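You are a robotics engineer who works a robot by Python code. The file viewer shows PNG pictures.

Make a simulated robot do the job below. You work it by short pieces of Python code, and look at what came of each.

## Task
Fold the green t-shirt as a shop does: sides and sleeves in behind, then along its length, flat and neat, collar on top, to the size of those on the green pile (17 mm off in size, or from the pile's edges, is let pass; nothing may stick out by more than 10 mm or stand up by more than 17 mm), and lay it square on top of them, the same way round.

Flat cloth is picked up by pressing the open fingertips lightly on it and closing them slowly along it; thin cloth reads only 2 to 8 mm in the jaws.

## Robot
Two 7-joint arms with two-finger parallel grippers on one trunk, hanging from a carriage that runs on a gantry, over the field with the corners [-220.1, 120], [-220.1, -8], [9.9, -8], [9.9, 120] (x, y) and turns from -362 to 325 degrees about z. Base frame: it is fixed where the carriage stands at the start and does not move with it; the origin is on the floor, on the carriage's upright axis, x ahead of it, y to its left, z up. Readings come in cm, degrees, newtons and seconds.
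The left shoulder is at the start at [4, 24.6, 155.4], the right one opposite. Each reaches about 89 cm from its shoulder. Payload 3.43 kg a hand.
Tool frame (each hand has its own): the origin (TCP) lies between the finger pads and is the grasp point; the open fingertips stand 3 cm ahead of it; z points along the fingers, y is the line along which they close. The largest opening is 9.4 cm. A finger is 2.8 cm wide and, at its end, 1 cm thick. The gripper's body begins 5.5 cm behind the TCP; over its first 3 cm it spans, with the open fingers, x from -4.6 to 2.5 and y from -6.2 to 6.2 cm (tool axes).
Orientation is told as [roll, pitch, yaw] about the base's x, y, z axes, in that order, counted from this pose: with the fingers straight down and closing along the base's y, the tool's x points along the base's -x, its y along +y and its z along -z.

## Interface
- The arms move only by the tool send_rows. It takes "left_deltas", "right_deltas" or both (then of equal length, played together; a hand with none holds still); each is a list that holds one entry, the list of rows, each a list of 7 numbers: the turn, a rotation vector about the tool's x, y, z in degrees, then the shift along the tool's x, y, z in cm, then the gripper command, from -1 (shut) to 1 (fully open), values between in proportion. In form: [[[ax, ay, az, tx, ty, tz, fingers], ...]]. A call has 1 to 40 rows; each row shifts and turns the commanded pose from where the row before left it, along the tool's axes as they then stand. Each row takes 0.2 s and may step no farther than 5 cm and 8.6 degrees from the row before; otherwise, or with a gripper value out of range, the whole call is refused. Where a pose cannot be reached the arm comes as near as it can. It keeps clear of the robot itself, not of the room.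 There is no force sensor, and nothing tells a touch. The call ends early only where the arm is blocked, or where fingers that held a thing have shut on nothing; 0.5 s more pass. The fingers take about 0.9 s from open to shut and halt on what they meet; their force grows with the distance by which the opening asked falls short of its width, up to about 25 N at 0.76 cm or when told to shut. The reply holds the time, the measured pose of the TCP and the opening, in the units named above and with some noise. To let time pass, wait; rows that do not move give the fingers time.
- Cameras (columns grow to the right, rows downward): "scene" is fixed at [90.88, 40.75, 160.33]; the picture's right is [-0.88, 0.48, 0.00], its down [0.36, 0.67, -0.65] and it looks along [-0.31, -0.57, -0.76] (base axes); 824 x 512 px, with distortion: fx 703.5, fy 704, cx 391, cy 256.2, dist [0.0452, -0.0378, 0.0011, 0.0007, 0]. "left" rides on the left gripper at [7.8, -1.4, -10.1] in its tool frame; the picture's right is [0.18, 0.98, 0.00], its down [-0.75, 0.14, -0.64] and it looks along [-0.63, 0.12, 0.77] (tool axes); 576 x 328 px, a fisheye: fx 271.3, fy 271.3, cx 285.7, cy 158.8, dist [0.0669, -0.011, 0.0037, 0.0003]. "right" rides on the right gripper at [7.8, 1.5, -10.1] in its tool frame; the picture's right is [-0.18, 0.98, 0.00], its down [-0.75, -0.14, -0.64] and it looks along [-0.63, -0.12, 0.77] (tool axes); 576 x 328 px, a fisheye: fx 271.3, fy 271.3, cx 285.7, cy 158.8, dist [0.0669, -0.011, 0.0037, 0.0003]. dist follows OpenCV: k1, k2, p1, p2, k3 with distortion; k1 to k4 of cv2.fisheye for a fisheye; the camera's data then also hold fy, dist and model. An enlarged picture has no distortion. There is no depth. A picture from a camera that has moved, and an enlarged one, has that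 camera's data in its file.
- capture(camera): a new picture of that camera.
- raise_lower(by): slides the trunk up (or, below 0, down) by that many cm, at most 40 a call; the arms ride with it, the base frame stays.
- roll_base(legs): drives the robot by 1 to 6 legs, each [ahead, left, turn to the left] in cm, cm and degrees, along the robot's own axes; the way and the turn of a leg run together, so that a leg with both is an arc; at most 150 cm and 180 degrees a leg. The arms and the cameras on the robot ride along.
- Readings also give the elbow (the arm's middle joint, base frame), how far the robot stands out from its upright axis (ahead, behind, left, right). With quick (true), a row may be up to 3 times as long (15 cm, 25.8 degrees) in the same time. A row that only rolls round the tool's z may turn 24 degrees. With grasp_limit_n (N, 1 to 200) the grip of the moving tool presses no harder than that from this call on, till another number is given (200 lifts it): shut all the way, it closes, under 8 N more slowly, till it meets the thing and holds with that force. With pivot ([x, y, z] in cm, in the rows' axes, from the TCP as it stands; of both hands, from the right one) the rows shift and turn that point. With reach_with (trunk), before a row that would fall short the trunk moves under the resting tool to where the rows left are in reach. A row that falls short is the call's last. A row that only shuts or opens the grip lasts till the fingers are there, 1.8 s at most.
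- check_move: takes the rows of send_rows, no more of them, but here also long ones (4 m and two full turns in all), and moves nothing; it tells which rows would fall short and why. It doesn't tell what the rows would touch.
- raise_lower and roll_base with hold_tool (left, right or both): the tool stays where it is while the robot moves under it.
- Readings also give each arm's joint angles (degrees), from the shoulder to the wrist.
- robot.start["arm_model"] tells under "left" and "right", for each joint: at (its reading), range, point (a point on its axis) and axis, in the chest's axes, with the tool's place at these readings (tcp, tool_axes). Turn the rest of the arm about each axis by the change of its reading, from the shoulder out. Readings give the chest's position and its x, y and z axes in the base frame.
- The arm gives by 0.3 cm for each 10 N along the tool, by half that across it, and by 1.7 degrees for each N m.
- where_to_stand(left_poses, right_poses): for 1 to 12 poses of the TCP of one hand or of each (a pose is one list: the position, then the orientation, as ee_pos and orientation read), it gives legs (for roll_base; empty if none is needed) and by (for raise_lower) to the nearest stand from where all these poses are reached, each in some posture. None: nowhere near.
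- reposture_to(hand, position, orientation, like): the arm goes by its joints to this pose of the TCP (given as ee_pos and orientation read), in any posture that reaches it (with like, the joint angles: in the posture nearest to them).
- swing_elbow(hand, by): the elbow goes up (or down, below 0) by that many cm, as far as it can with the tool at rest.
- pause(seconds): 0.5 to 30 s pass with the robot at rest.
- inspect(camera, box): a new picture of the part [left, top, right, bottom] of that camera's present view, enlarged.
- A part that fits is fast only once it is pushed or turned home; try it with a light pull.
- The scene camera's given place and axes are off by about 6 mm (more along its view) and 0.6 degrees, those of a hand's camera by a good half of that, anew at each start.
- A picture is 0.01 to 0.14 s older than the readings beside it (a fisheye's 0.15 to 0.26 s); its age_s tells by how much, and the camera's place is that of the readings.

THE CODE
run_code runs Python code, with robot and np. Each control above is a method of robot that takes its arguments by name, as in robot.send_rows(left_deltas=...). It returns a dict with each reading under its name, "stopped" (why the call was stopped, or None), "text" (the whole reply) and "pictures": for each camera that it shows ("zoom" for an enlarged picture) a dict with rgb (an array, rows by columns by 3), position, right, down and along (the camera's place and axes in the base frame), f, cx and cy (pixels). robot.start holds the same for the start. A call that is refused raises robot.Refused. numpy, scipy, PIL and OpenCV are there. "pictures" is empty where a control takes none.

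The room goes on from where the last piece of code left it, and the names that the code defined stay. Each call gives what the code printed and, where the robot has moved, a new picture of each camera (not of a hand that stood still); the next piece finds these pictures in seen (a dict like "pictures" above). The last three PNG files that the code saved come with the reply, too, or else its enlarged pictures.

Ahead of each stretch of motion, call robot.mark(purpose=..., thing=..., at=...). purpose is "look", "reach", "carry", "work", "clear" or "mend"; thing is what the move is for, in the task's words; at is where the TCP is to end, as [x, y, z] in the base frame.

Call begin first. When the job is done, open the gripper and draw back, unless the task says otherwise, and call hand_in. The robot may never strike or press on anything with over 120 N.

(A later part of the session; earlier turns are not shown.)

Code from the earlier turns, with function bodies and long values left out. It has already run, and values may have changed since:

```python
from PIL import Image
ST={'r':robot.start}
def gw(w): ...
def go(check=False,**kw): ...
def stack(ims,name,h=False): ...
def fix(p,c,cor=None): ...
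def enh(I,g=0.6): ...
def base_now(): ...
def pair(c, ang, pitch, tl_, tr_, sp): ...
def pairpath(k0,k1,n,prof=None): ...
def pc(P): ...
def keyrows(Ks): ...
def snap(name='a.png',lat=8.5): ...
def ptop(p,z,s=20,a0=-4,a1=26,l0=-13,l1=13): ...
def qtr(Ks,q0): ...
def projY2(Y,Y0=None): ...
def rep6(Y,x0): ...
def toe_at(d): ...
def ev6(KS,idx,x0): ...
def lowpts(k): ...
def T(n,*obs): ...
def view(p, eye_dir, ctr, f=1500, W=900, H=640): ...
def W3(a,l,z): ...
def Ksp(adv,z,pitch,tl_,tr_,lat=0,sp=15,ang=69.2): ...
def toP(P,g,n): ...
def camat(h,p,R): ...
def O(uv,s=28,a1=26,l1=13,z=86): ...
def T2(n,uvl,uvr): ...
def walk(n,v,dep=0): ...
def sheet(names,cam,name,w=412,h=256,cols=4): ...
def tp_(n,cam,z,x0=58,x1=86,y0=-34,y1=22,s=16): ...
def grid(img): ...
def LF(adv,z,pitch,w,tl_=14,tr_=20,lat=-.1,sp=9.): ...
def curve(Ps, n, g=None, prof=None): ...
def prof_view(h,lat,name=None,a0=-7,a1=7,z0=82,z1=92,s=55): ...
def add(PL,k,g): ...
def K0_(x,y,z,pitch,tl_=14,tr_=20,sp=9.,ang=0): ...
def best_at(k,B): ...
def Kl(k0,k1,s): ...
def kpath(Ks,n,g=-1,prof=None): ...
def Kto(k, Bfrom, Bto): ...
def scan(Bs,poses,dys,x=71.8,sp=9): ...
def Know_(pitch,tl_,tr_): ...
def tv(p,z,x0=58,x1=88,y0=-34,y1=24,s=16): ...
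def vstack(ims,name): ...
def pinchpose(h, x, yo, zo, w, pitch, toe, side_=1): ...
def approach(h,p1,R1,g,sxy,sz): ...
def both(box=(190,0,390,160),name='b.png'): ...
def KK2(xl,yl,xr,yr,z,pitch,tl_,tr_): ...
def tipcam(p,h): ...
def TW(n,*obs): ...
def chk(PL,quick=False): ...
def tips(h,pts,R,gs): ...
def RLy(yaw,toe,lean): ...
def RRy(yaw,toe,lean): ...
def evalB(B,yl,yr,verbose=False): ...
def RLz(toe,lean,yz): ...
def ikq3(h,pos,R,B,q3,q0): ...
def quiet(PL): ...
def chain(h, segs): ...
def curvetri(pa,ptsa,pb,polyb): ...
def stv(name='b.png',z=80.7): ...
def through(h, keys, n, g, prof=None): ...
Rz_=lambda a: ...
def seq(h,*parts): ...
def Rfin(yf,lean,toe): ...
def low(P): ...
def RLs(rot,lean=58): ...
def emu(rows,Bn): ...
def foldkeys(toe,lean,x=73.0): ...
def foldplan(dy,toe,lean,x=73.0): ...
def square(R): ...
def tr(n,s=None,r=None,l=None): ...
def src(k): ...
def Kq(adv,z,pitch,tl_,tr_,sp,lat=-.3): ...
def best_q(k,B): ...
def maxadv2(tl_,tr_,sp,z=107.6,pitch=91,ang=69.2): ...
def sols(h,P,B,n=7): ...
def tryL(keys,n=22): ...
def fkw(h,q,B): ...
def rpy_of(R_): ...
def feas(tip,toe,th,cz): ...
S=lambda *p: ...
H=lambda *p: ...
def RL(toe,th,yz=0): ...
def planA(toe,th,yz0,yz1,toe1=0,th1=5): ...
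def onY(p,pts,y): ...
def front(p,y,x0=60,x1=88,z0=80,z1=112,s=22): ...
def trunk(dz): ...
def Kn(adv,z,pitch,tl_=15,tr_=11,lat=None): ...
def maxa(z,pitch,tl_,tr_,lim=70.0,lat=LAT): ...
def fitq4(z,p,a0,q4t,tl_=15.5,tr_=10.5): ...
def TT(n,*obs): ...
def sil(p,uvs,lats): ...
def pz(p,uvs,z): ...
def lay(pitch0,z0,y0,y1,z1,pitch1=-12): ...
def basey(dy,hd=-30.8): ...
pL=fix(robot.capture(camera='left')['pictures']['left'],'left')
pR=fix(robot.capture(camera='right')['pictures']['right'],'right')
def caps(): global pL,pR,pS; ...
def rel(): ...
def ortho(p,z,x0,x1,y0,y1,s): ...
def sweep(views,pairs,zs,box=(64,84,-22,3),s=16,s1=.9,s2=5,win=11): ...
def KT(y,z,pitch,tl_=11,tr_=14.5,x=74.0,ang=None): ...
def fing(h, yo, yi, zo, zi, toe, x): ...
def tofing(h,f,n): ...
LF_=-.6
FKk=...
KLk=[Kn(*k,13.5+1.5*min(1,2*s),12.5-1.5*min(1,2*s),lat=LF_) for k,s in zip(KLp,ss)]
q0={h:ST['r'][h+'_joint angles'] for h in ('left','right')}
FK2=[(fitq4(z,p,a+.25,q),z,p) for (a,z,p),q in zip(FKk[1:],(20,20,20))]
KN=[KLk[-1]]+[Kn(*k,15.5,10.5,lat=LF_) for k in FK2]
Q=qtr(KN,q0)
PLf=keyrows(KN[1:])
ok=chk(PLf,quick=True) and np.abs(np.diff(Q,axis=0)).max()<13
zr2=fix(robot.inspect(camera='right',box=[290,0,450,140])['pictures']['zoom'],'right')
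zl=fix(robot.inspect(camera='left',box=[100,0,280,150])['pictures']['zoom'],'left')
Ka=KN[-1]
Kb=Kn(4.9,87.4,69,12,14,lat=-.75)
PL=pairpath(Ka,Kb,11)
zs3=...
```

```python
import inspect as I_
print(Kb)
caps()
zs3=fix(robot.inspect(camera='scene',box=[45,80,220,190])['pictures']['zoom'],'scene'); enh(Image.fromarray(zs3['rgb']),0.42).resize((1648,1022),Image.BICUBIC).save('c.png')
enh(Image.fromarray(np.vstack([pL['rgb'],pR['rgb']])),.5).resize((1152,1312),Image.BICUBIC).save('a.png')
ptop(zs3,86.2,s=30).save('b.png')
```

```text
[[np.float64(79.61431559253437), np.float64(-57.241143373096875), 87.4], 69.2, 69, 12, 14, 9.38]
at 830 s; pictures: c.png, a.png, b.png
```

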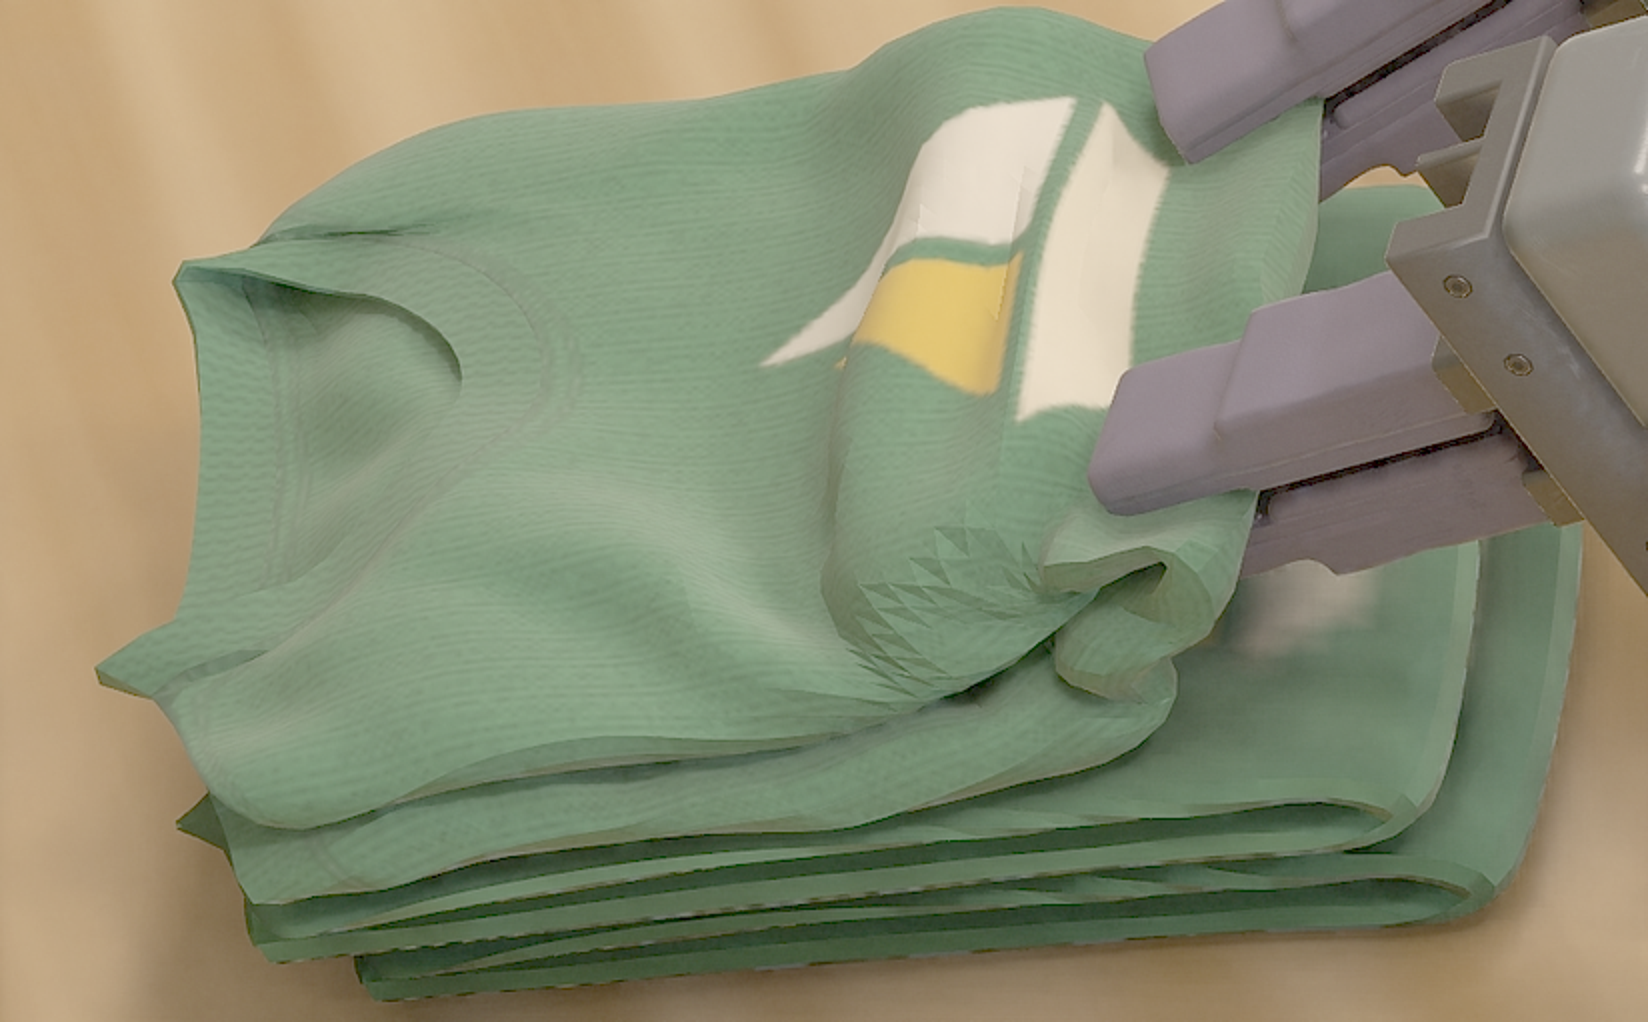

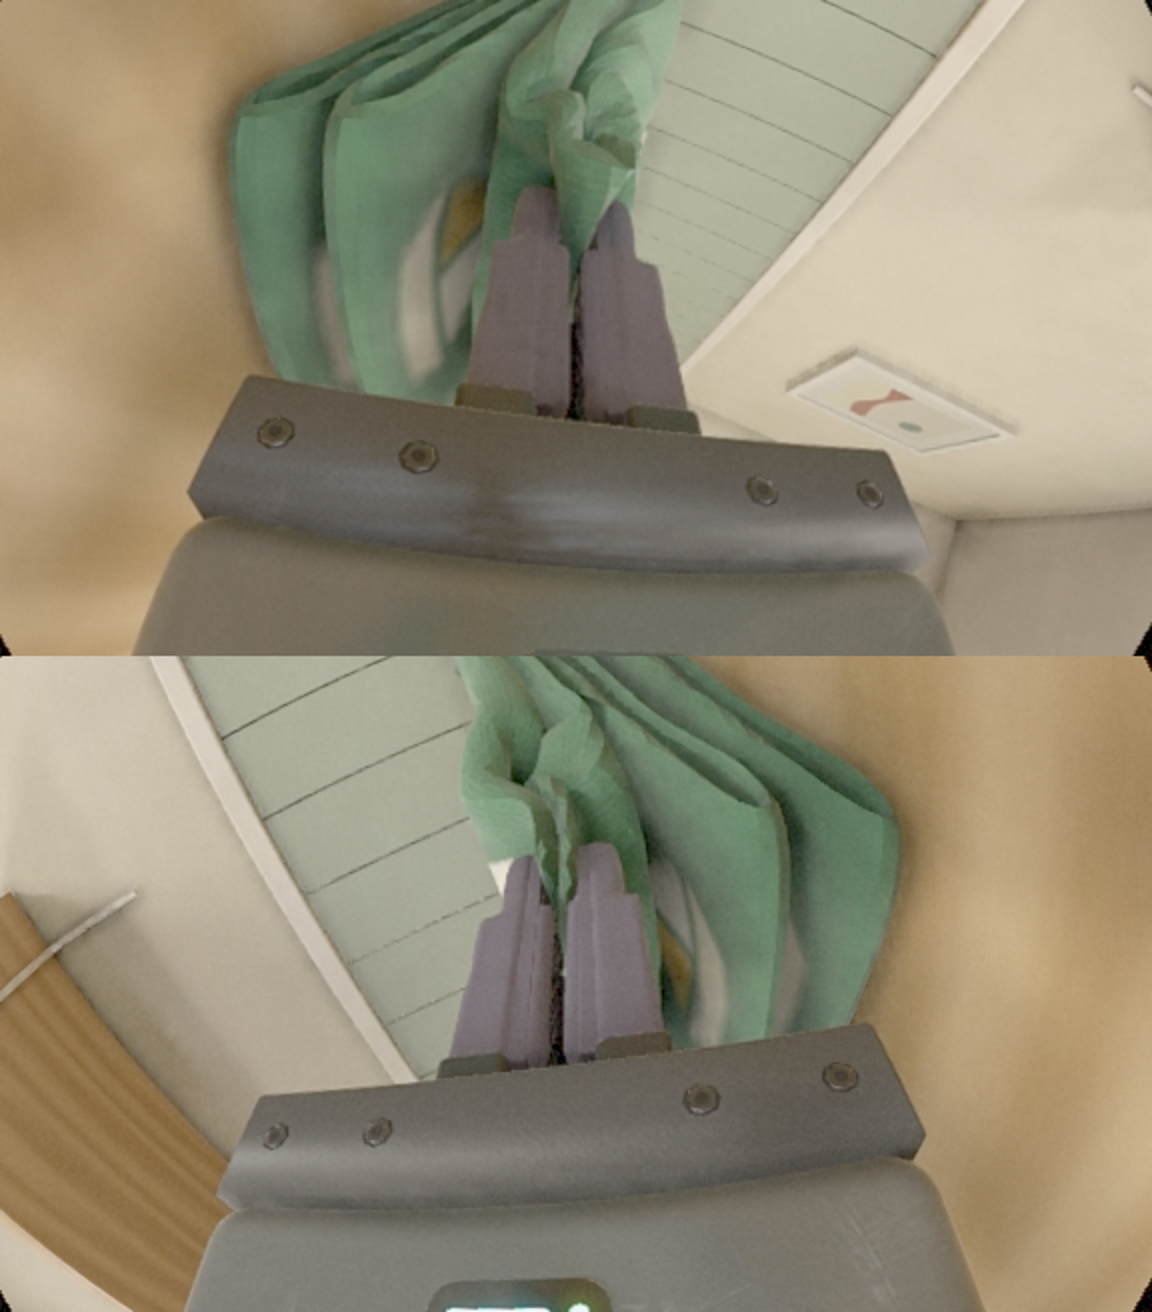

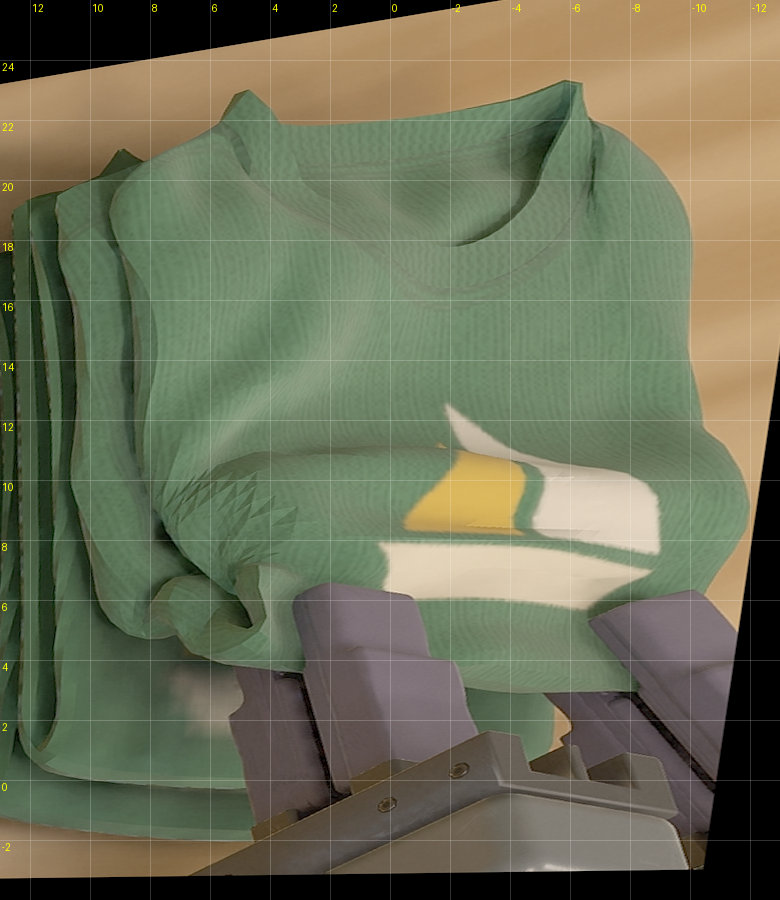

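```python
Kc2=Kn(3.0,86.2,67,11,14.5,lat=-.75)
print(lowpts(Kc2))
PL=pairpath(Kb,Kc2,6)
robot.mark(purpose='carry',thing='green t-shirt',at=[float(v) for v in np.round(PL['right'][-1][0],1)])
r=go(**PL)
caps()
zs3=fix(robot.inspect(camera='scene',box=[45,80,220,190])['pictures']['zoom'],'scene'); enh(Image.fromarray(zs3['rgb']),0.42).resize((1648,1022),Image.BICUBIC).save('c.png')
enh(Image.fromarray(np.vstack([pL['rgb'],pR['rgb']])),.5).resize((1152,1312),Image.BICUBIC).save('a.png')
ptop(zs3,86.2,s=30).save('b.png')
```

```text
[[-6.7, 8.0, 83.6], [-6.4, -10.0, 83.5]]
t 831.8 stopped None chest [9.92, -7.69, 109.88] base [9.61, -7.79, -31.3]
  left [77.29, -50.73, 87.37] [67.8, -4.2, -120.8] w 0.75 q [50.8, -13.0, -33.9, 49.3, 24.7, -38.5, -71.4]
  right [73.46, -60.73, 87.25] [-67.8, -5.7, 82.2] w 0.75 q [76.6, 25.8, -88.5, 58.2, -11.1, -8.1, 0.8]
  err left [ 0.12 -0.05  0.02]
  err right [ 0.05 -0.03 -0.08]
at 832 s; pictures: scene, right, left, c.png, a.png, b.png
```

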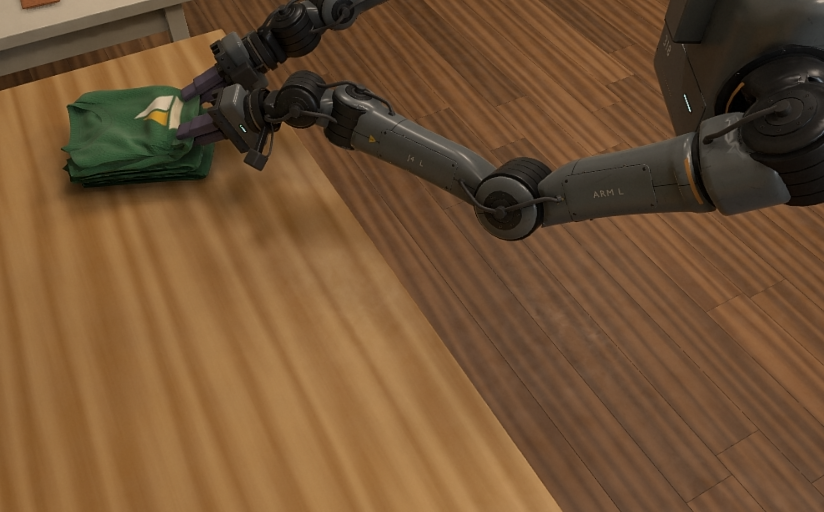

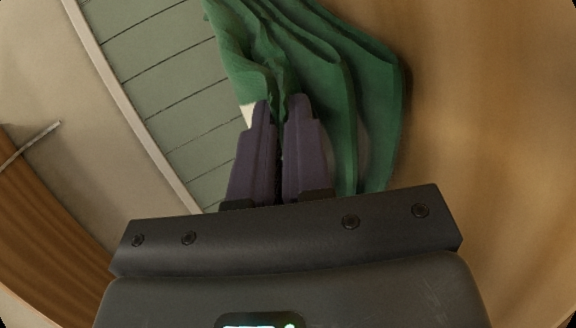

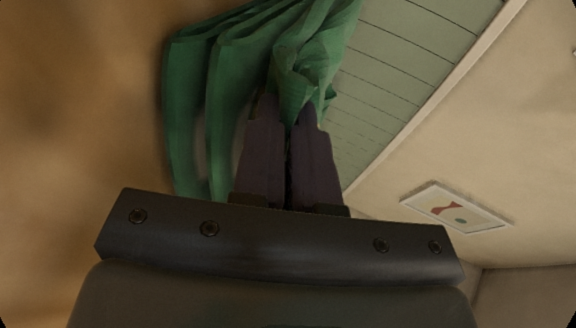

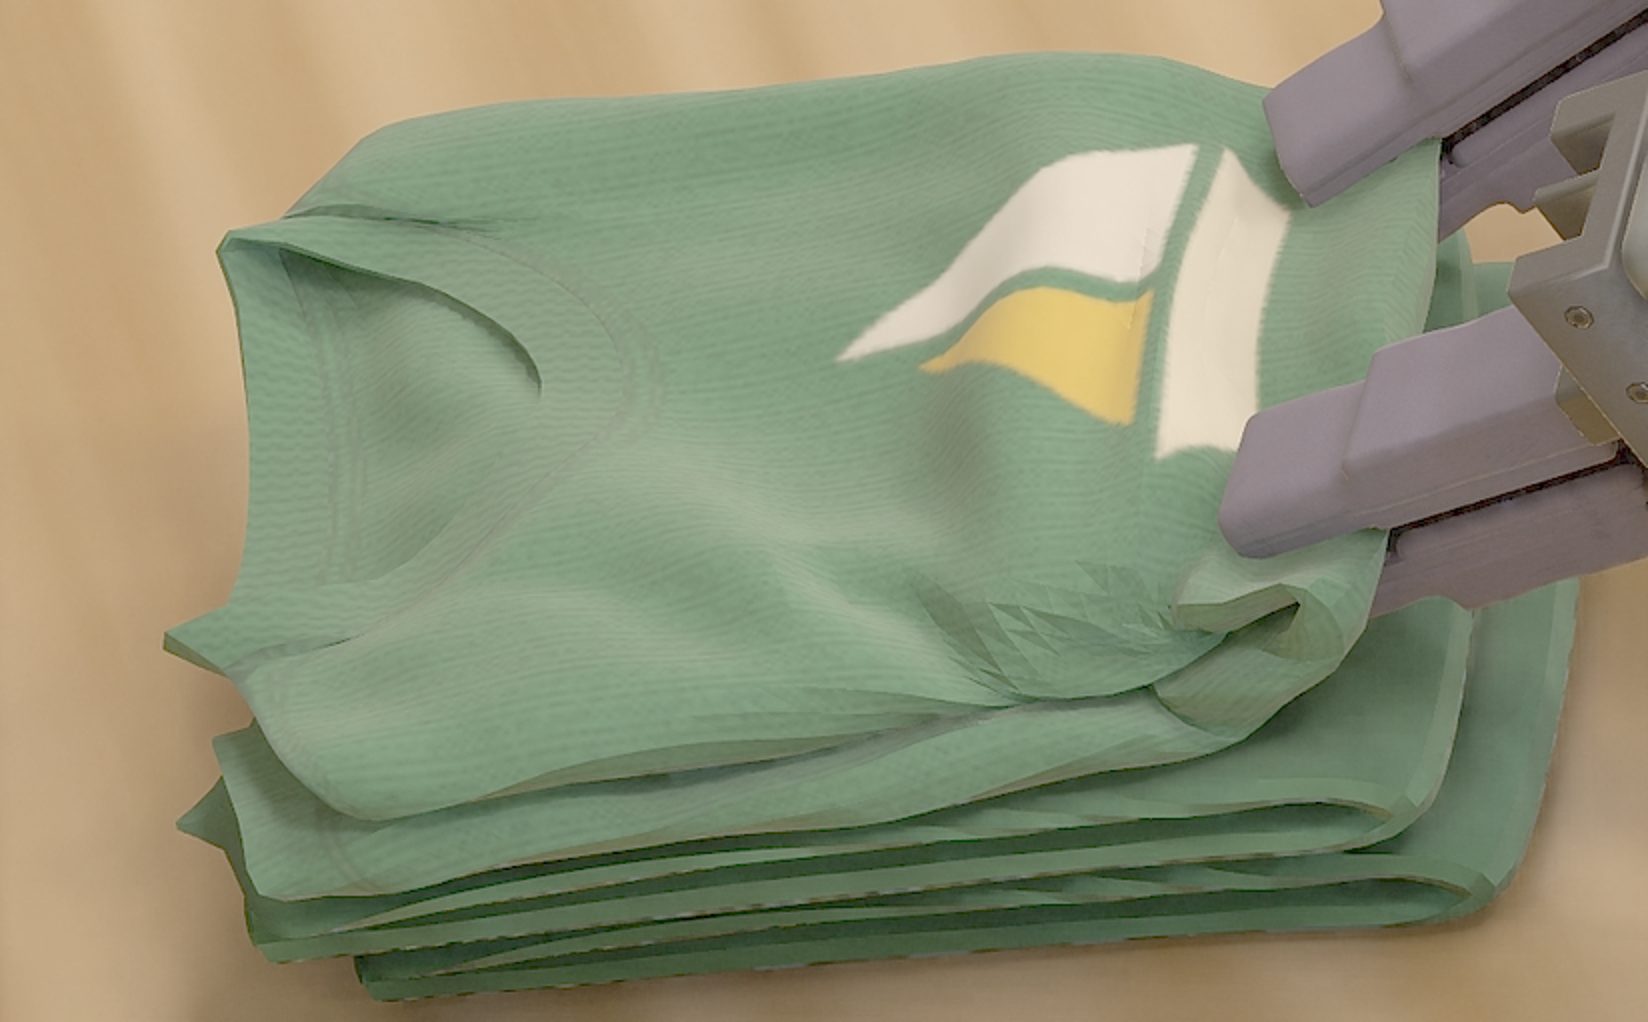

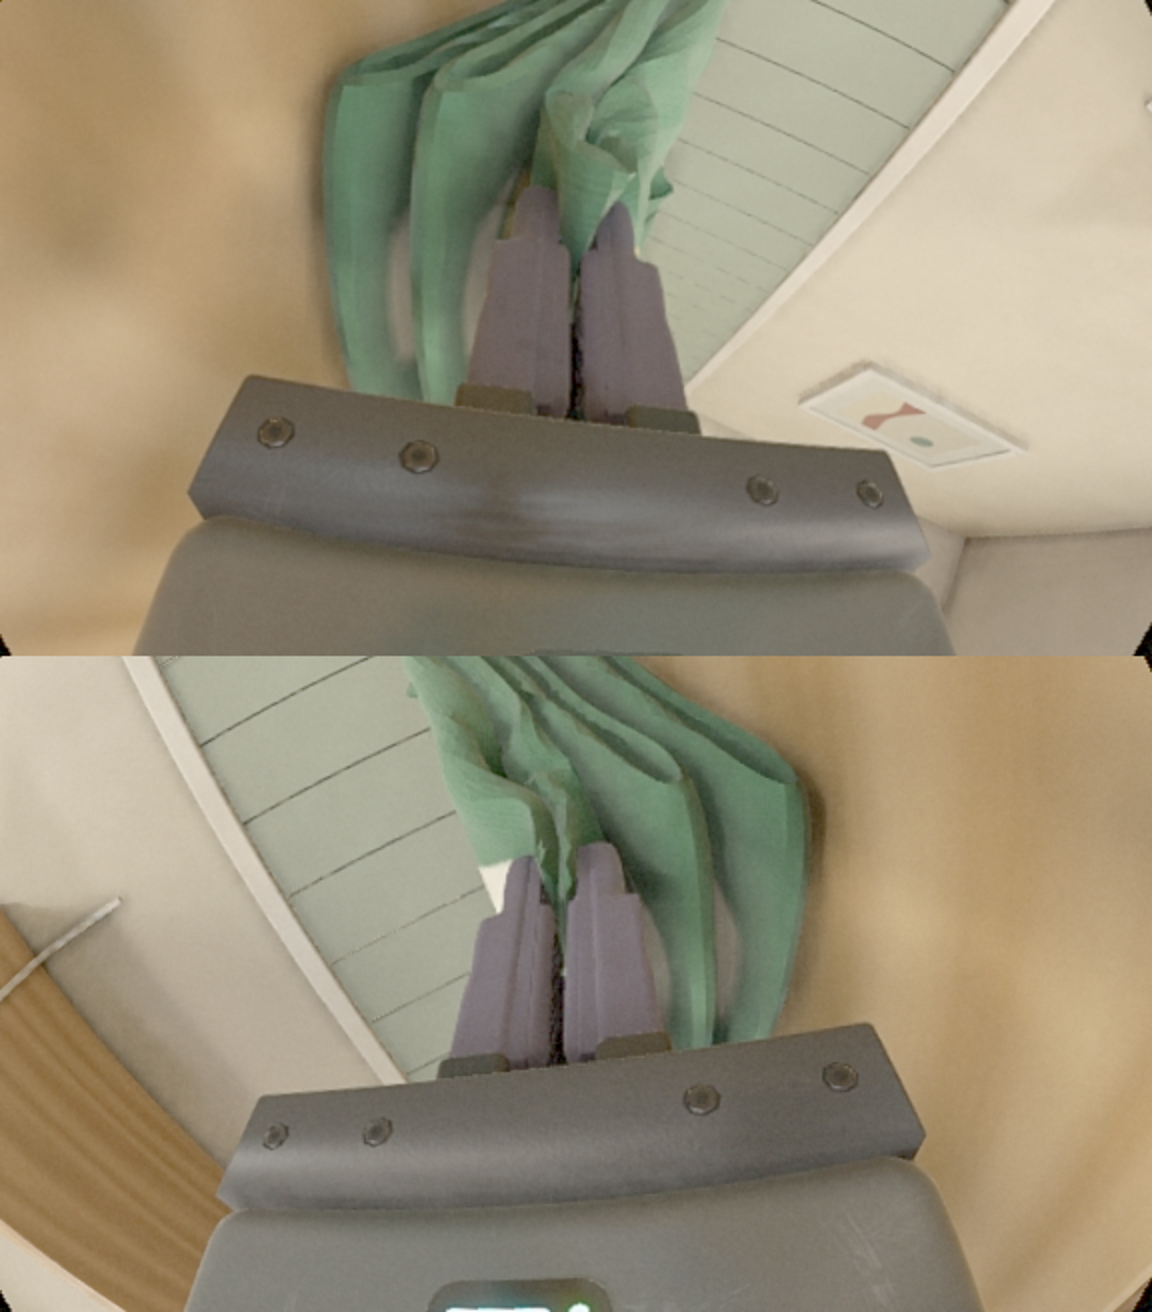

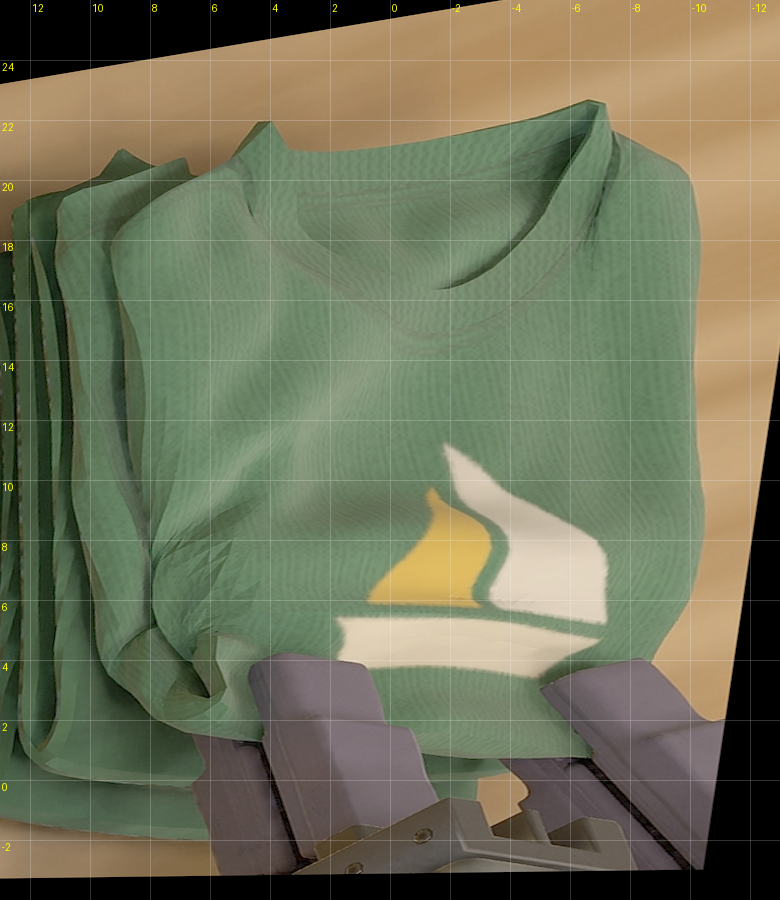

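```python
zr2=fix(robot.inspect(camera='right',box=[180,0,360,130])['pictures']['zoom'],'right'); zl=fix(robot.inspect(camera='left',box=[215,0,395,130])['pictures']['zoom'],'left')
vr=view(zr2,None,W3(7,-6,86),f=1150); vl=view(zl,None,W3(7,6,86),f=1150)
enh(Image.fromarray(vr['rgb']),.42).save('a.png'); enh(Image.fromarray(vl['rgb']),.42).save('b.png'); print(pc(vr['position']),pc(vl['position']), vr['rgb'].shape)
```

```text
[[ -7.9 -16.5  89.1]] [[-8.  14.1 89.6]] (640, 900, 3)
at 832 s; pictures: a.png, b.png
```

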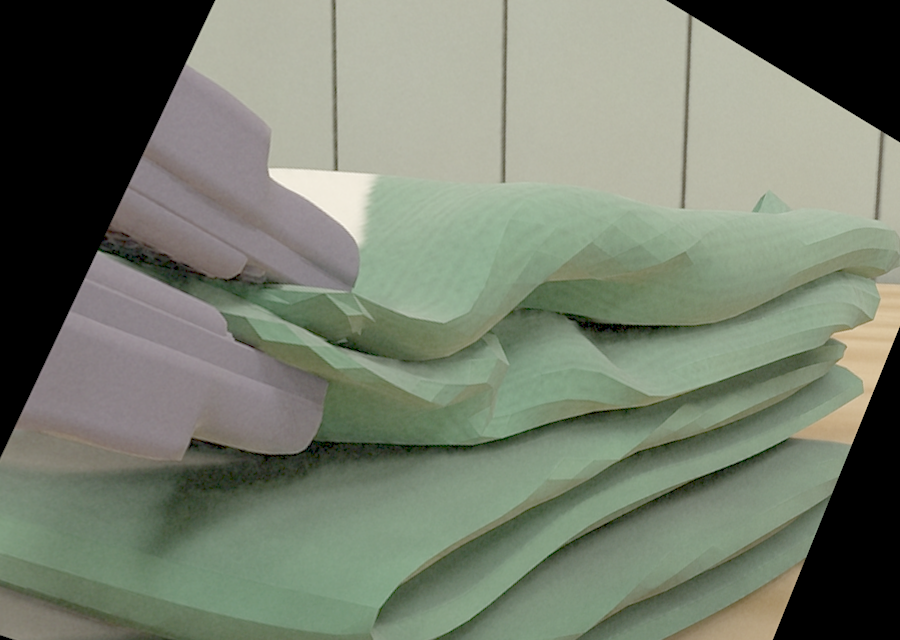

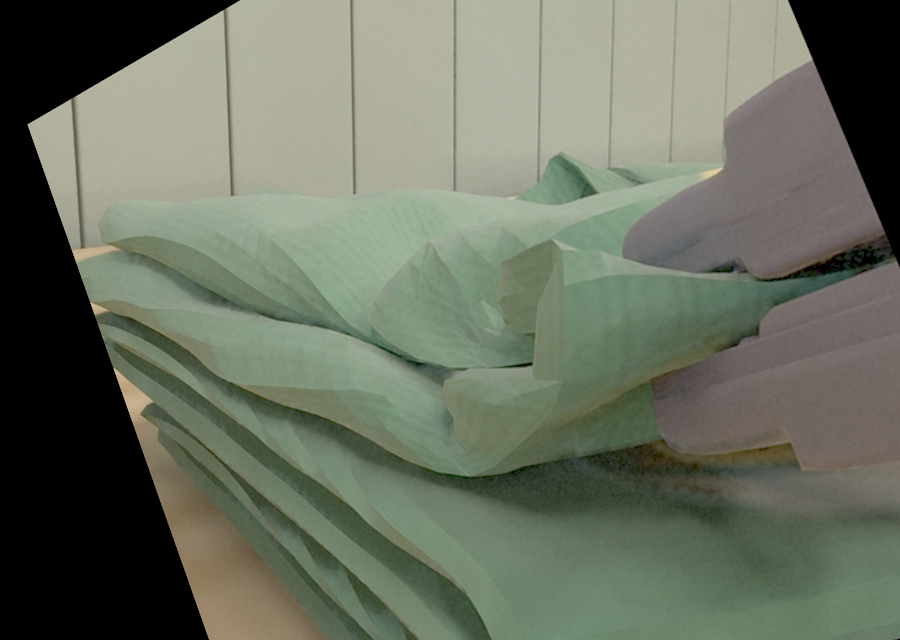

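```python
TT('neck R',(zs3,H(226,234)),(vl,(560,152)))
TT('neck R',(zs3,H(226,234)),(vr,(769,190)))
TT('neck R',(zs3,H(226,234)),(vl,(560,152)),(vr,(769,190)))
TT('shoulder L',(zs3,H(335,805)),(vl,(102,235)))
TT('shoulder R',(zs3,H(372,132)),(vr,(895,235)))
TT('hem L corner',(zs3,H(262,895)),(vl,(88,298)))
TT('ridge L',(zs3,H(760,560)),(vl,(410,189)))
TT('corner L top',(zs3,H(1298,602)),(vl,(553,241)))
TT('corner L low',(zs3,H(1222,752)),(vl,(470,475)))
TT('corner L mid',(zs3,H(1155,688)),(vl,(445,380)))
TT('hull R',(zs3,H(1222,147)),(vr,(375,178)))
print('vl'); sil(vl,[(120,200),(260,191),(410,189),(480,198),(630,185),(700,163)],[6,3,0,-3,-6])
print('vr'); sil(vr,[(280,169),(375,175),(540,183),(680,208),(830,210),(880,222)],[-8,-7,-5,-3,0,4])
for z in (85.8,86.3,86.8,87.3): print(z,'neck',pz(zs3,[H(164,640),H(222,240),H(248,450)],z),'nose',pz(zs3,[H(1440,160),H(1425,330),H(1385,560)],z),'R edge',pz(zs3,[H(372,132),H(500,102),H(820,82),H(1050,52),H(1260,87)],z))
```

```text
neck R [22.  -5.8 87.3] [0.13, 0.13]
neck R [22.  -5.7 87.3] [0.09, 0.09]
neck R [21.9 -5.8 87.3] [0.15, 0.11, 0.06]
shoulder L [18.5  8.8 86.1] [0.0, 0.0]
shoulder R [20.2 -9.5 86.5] [0.05, 0.05]
hem L corner [20.3  8.8 84.4] [0.01, 0.01]
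ridge L [11.6  4.6 87.4] [0.25, 0.25]
corner L top [ 2.3  7.5 87.7] [0.24, 0.24]
corner L low [ 4.4  7.3 84.4] [0.22, 0.22]
corner L mid [ 5.2  7.1 85.6] [0.06, 0.06]
hull R [ 4.7 -5.8 87.8] [0.68, 0.68]
vl
  lat 6 [(29.1, 85.8), (15.5, 87.2), (8.3, 87.9), (6.1, 87.9), (2.7, 88.4), (1.5, 88.7)]
  lat 3 [(42.9, 84.4), (24.3, 86.3), (14.4, 87.2), (11.4, 87.3), (6.6, 87.9), (5.0, 88.4)]
  lat 0 [(56.7, 83.0), (33.1, 85.5), (20.5, 86.6), (16.6, 86.7), (10.6, 87.5), (8.5, 88.1)]
  lat -3 [(70.5, 81.6), (41.8, 84.6), (26.6, 85.9), (21.8, 86.1), (14.5, 87.0), (12.0, 87.7)]
  lat -6 [(84.3, 80.2), (50.6, 83.7), (32.6, 85.3), (27.1, 85.5), (18.5, 86.6), (15.5, 87.4)]
vr
  lat -8 [(1.1, 88.6), (2.7, 88.5), (6.4, 88.3), (11.3, 87.6), (20.0, 87.1), (24.4, 86.5)]
  lat -7 [(2.1, 88.6), (3.9, 88.5), (8.1, 88.2), (13.5, 87.5), (23.2, 86.8), (28.2, 86.2)]
  lat -5 [(4.2, 88.5), (6.4, 88.3), (11.4, 88.0), (18.0, 87.1), (29.7, 86.3), (35.8, 85.5)]
  lat -3 [(6.3, 88.4), (8.8, 88.2), (14.8, 87.8), (22.5, 86.7), (36.3, 85.9), (43.4, 84.9)]
  lat 0 [(9.5, 88.2), (12.5, 88.0), (19.8, 87.5), (29.2, 86.2), (46.1, 85.1), (54.7, 84.0)]
  lat 4 [(13.7, 88.0), (17.5, 87.7), (26.5, 87.1), (38.2, 85.5), (59.1, 84.2), (69.9, 82.7)]
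85.8 neck [[22.1, 3.7], [22.8, -7.4], [21.5, -1.3]] nose [[0.8, -6.6], [0.9, -1.6], [1.4, 4.6]] R edge [[20.5, -10.3], [18.3, -10.9], [12.4, -10.7], [8.2, -11.0], [4.2, -9.3]]
86.3 neck [[21.9, 4.3], [22.5, -6.7], [21.2, -0.6]] nose [[0.7, -5.9], [0.8, -1.0], [1.3, 5.2]] R edge [[20.3, -9.6], [18.0, -10.2], [12.2, -9.9], [8.0, -10.3], [4.1, -8.6]]
86.8 neck [[21.6, 4.9], [22.3, -6.1], [20.9, 0.0]] nose [[0.6, -5.2], [0.7, -0.3], [1.1, 5.8]] R edge [[20.0, -8.9], [17.8, -9.5], [12.0, -9.2], [7.9, -9.5], [3.9, -7.9]]
87.3 neck [[21.3, 5.5], [22.0, -5.4], [20.7, 0.7]] nose [[0.4, -4.5], [0.5, 0.3], [1.0, 6.5]] R edge [[19.8, -8.2], [17.5, -8.8], [11.8, -8.5], [7.7, -8.8], [3.8, -7.2]]
at 832 s; pictures: none, as the robot has not moved
```

```python
Kd2=Kn(3.0,85.95,67,11,14.5,lat=-.75); Pd=pair(*Kd2)
PL={'left':[],'right':[]}
for h in PL:
    p,R=Pd[h][:2]; up=R[:,1]*np.sign(R[2,1])
    PL[h].append((p,R,-1))
    for w in (1.3,2.0,2.8,3.7): PL[h].append((p+up*(w-.7)/2*.95,R,gw(w)))
    p1=PL[h][-1][0]; PL[h].append((p1,R,gw(3.7)))
    d=-R[:,2].copy(); d[2]*=0.35; d/=np.linalg.norm(d)
    for s in (.4,1.1,2.0,3.0,4.0,4.9,5.6): PL[h].append((p1+d*s,R,gw(3.7)))
robot.mark(purpose='clear',thing='green t-shirt',at=[float(v) for v in PL['right'][-1][0].round(1)])
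r=go(**PL)
caps()
zs3=fix(robot.inspect(camera='scene',box=[45,80,220,190])['pictures']['zoom'],'scene'); enh(Image.fromarray(zs3['rgb']),0.42).resize((1648,1022),Image.BICUBIC).save('c.png')
zr2=fix(robot.inspect(camera='right',box=[180,0,380,140])['pictures']['zoom'],'right'); zl=fix(robot.inspect(camera='left',box=[195,0,395,140])['pictures']['zoom'],'left')
vr=view(zr2,None,W3(7,-4,86),f=1250); vl=view(zl,None,W3(7,4,86),f=1250)
enh(Image.fromarray(np.vstack([vl['rgb'],vr['rgb']])),.42).save('a.png')
ptop(zs3,86.5,s=30).save('b.png')
```

```text
t 834.8 stopped None chest [9.89, -7.69, 110.01] base [9.6, -7.79, -31.3]
  left [73.08, -47.95, 89.18] [67.7, -4.2, -120.8] w 3.72 q [43.5, -8.8, -38.8, 67.8, 31.7, -48.1, -76.7]
  right [68.41, -60.42, 89.09] [-67.5, -5.8, 82.1] w 3.75 q [77.3, 36.4, -88.4, 74.9, -12.6, -14.0, 2.9]
  err left [ 0.05 -0.07 -0.04]
  err right [ 0.   -0.01 -0.1 ]
at 835 s; pictures: scene, right, left, c.png, a.png, b.png
```

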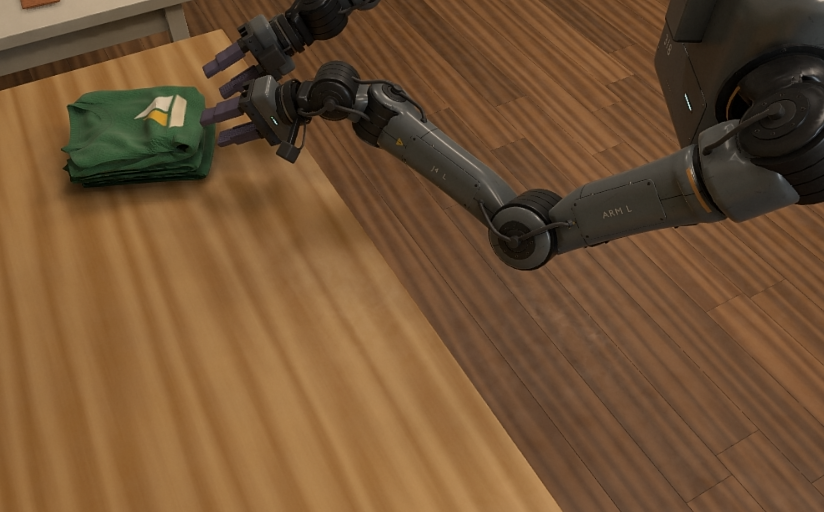

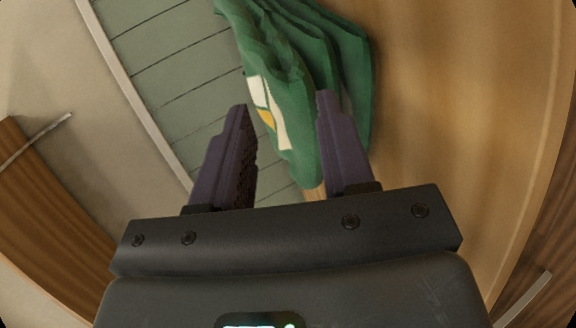

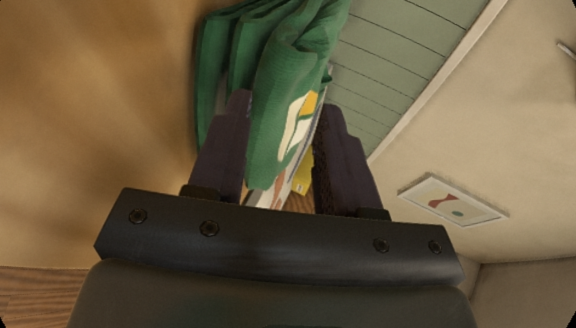

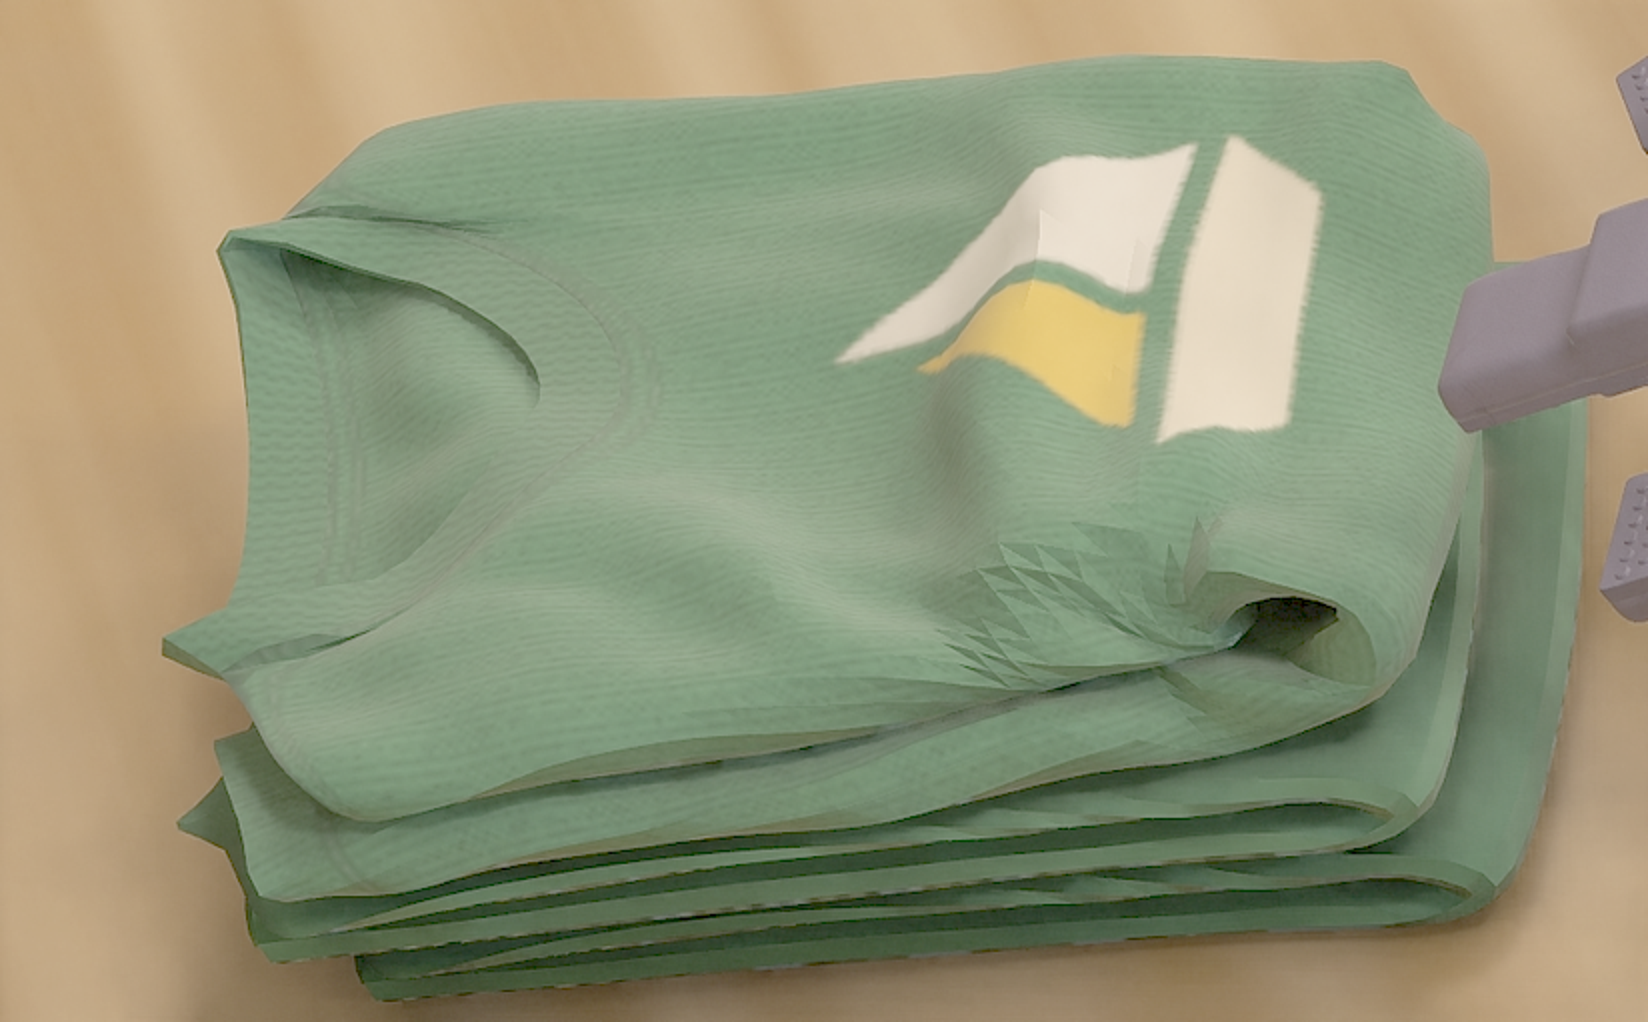

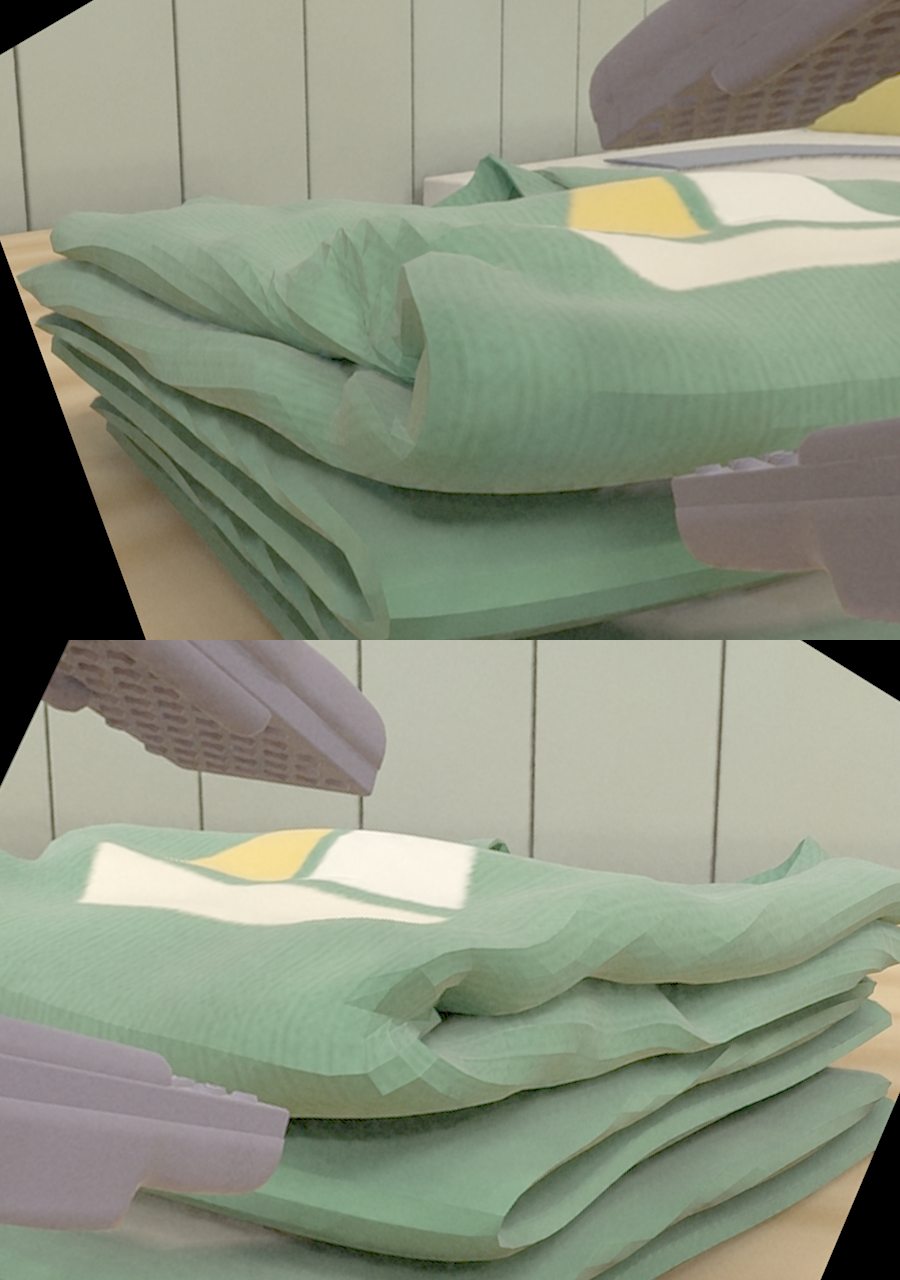

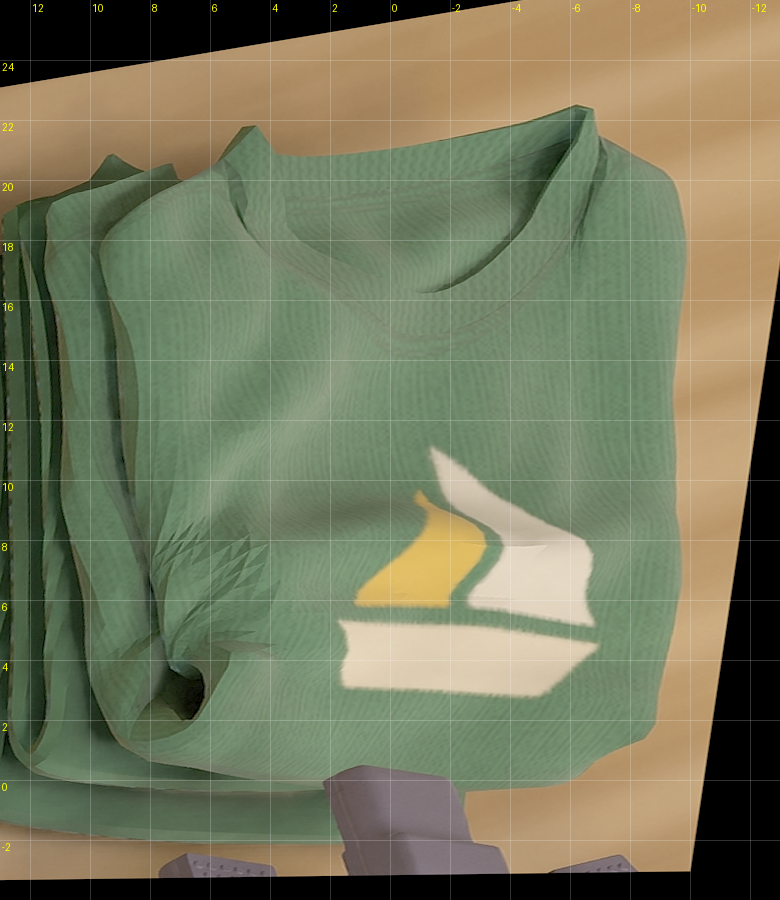

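```python
V=lambda u,v:(u,v-640)
TT('hull top-left',(zs3,H(1158,441)),(vl,(572,230)),(vr,V(100,843)))
TT('hull bot-left',(zs3,H(1290,425)),(vl,(675,290)),(vr,V(80,902)))
TT('hull top-right',(zs3,H(1230,137)),(vr,V(450,920)))
TT('yellow BL',(zs3,H(1130,426)),(vl,(570,226)),(vr,V(190,862)))
TT('yellow BR',(zs3,H(1144,315)),(vl,(708,234)),(vr,V(297,879)))
TT('white BL',(zs3,H(1145,292)),(vl,(722,224)),(vr,V(313,876)))
TT('white BR',(zs3,H(1195,145)),(vr,V(463,908)))
TT('yellow crest',(zs3,H(1030,283)),(vl,(660,177)),(vr,V(335,830)))
TT('white crest',(zs3,H(1040,260)),(vl,(690,172)),(vr,V(350,831)))
TT('white crest R',(zs3,H(1050,160)),(vr,V(476,848)))
TT('neck R',(zs3,H(226,234)),(vl,(490,154)),(vr,V(807,838)))
TT('neck L',(zs3,H(164,640)),(vl,(205,198)))
TT('neck L',(zs3,H(164,640)),(vr,V(495,840)))
TT('corner L top',(zs3,H(1215,572)),(vl,(405,265)))
TT('corner L low',(zs3,H(1372,690)),(vl,(408,460)))
TT('spike',(zs3,H(1000,545)),(vl,(341,229)))
TT('R corner in',(zs3,H(1440,118)),(vr,V(350,1002)))
TT('R corner top',(zs3,H(1385,62)),(vr,V(425,962)))
print(pc(vr['position']),pc(vl['position']))
print('vl'); sil(vl,[(100,212),(205,198),(330,200),(560,192),(660,177),(740,172),(890,180)],[6,3,0,-2,-4])
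print('vr'); sil(vr,[V(20,860),V(100,825),V(200,831),V(340,830),V(520,852),V(700,884),V(850,858)],[-8,-5,-3,0,3,6])
```

```text
hull top-left [ 4.6  3.3 88. ] [0.3, 0.28, 0.15]
hull bot-left [ 2.9  2.1 87.1] [0.13, 0.08, 0.07]
hull top-right [ 4.3 -5.9 87.3] [0.07, 0.07]
yellow BL [ 5.7  2.2 87.6] [0.33, 0.21, 0.2]
yellow BR [ 5.6 -1.  87.4] [0.23, 0.03, 0.2]
white BL [ 5.6 -1.4 87.5] [0.23, 0.08, 0.18]
white BR [ 4.9 -5.7 87.4] [0.11, 0.11]
yellow crest [ 7.2 -0.9 88.3] [0.14, 0.11, 0.05]
white crest [ 7.  -1.5 88.4] [0.17, 0.15, 0.02]
white crest R [ 7.2 -4.4 88.2] [0.06, 0.06]
neck R [22.  -5.8 87.2] [0.1, 0.11, 0.02]
neck L [21.9  3.9 86.3] [0.26, 0.26]
neck L [21.7  4.6 86.5] [0.02, 0.02]
corner L top [ 3.7  6.7 87.8] [0.12, 0.12]
corner L low [ 1.6  7.7 85.6] [0.01, 0.01]
spike [ 7.3  6.  87.9] [0.09, 0.09]
R corner in [ 0.7 -6.7 86.7] [0.06, 0.06]
R corner top [ 1.5 -7.5 87.4] [0.04, 0.04]
[[-12.7 -18.   91. ]] [[-12.9  15.2  91.4]]
vl
  lat 6 [(25.1, 85.8), (15.0, 87.5), (7.9, 88.3), (0.5, 89.3), (-1.5, 89.7), (-2.8, 89.9), (-4.8, 90.0)]
  lat 3 [(37.6, 84.0), (24.2, 86.2), (14.7, 87.3), (4.9, 88.6), (2.2, 89.1), (0.4, 89.4), (-2.2, 89.5)]
  lat 0 [(50.0, 82.2), (33.3, 84.9), (21.5, 86.2), (9.3, 87.9), (5.9, 88.6), (3.7, 88.9), (0.4, 89.1)]
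  lat -2 [(58.3, 81.0), (39.4, 84.0), (26.0, 85.6), (12.2, 87.4), (8.4, 88.2), (5.9, 88.5), (2.2, 88.8)]
  lat -4 [(66.6, 79.8), (45.5, 83.2), (30.6, 84.9), (15.2, 87.0), (10.9, 87.8), (8.1, 88.2), (3.9, 88.5)]
vr
  lat -8 [(-5.6, 89.6), (-4.6, 89.8), (-3.3, 89.6), (-1.0, 89.5), (3.2, 88.8), (9.8, 87.5), (18.9, 87.1)]
  lat -5 [(-3.4, 89.1), (-2.2, 89.4), (-0.5, 89.2), (2.6, 89.0), (8.0, 88.1), (16.5, 86.5), (28.3, 86.0)]
  lat -3 [(-2.0, 88.8), (-0.6, 89.2), (1.4, 89.0), (4.9, 88.7), (11.1, 87.7), (21.0, 85.8), (34.6, 85.2)]
  lat 0 [(0.1, 88.4), (1.8, 88.8), (4.2, 88.5), (8.4, 88.2), (15.9, 87.0), (27.7, 84.7), (44.0, 84.0)]
  lat 3 [(2.3, 88.0), (4.3, 88.5), (7.1, 88.1), (11.9, 87.8), (20.6, 86.3), (34.4, 83.7), (53.5, 82.9)]
  lat 6 [(4.4, 87.5), (6.7, 88.1), (9.9, 87.7), (15.4, 87.3), (25.4, 85.7), (41.2, 82.7), (62.9, 81.7)]
at 835 s; pictures: none, as the robot has not moved
```

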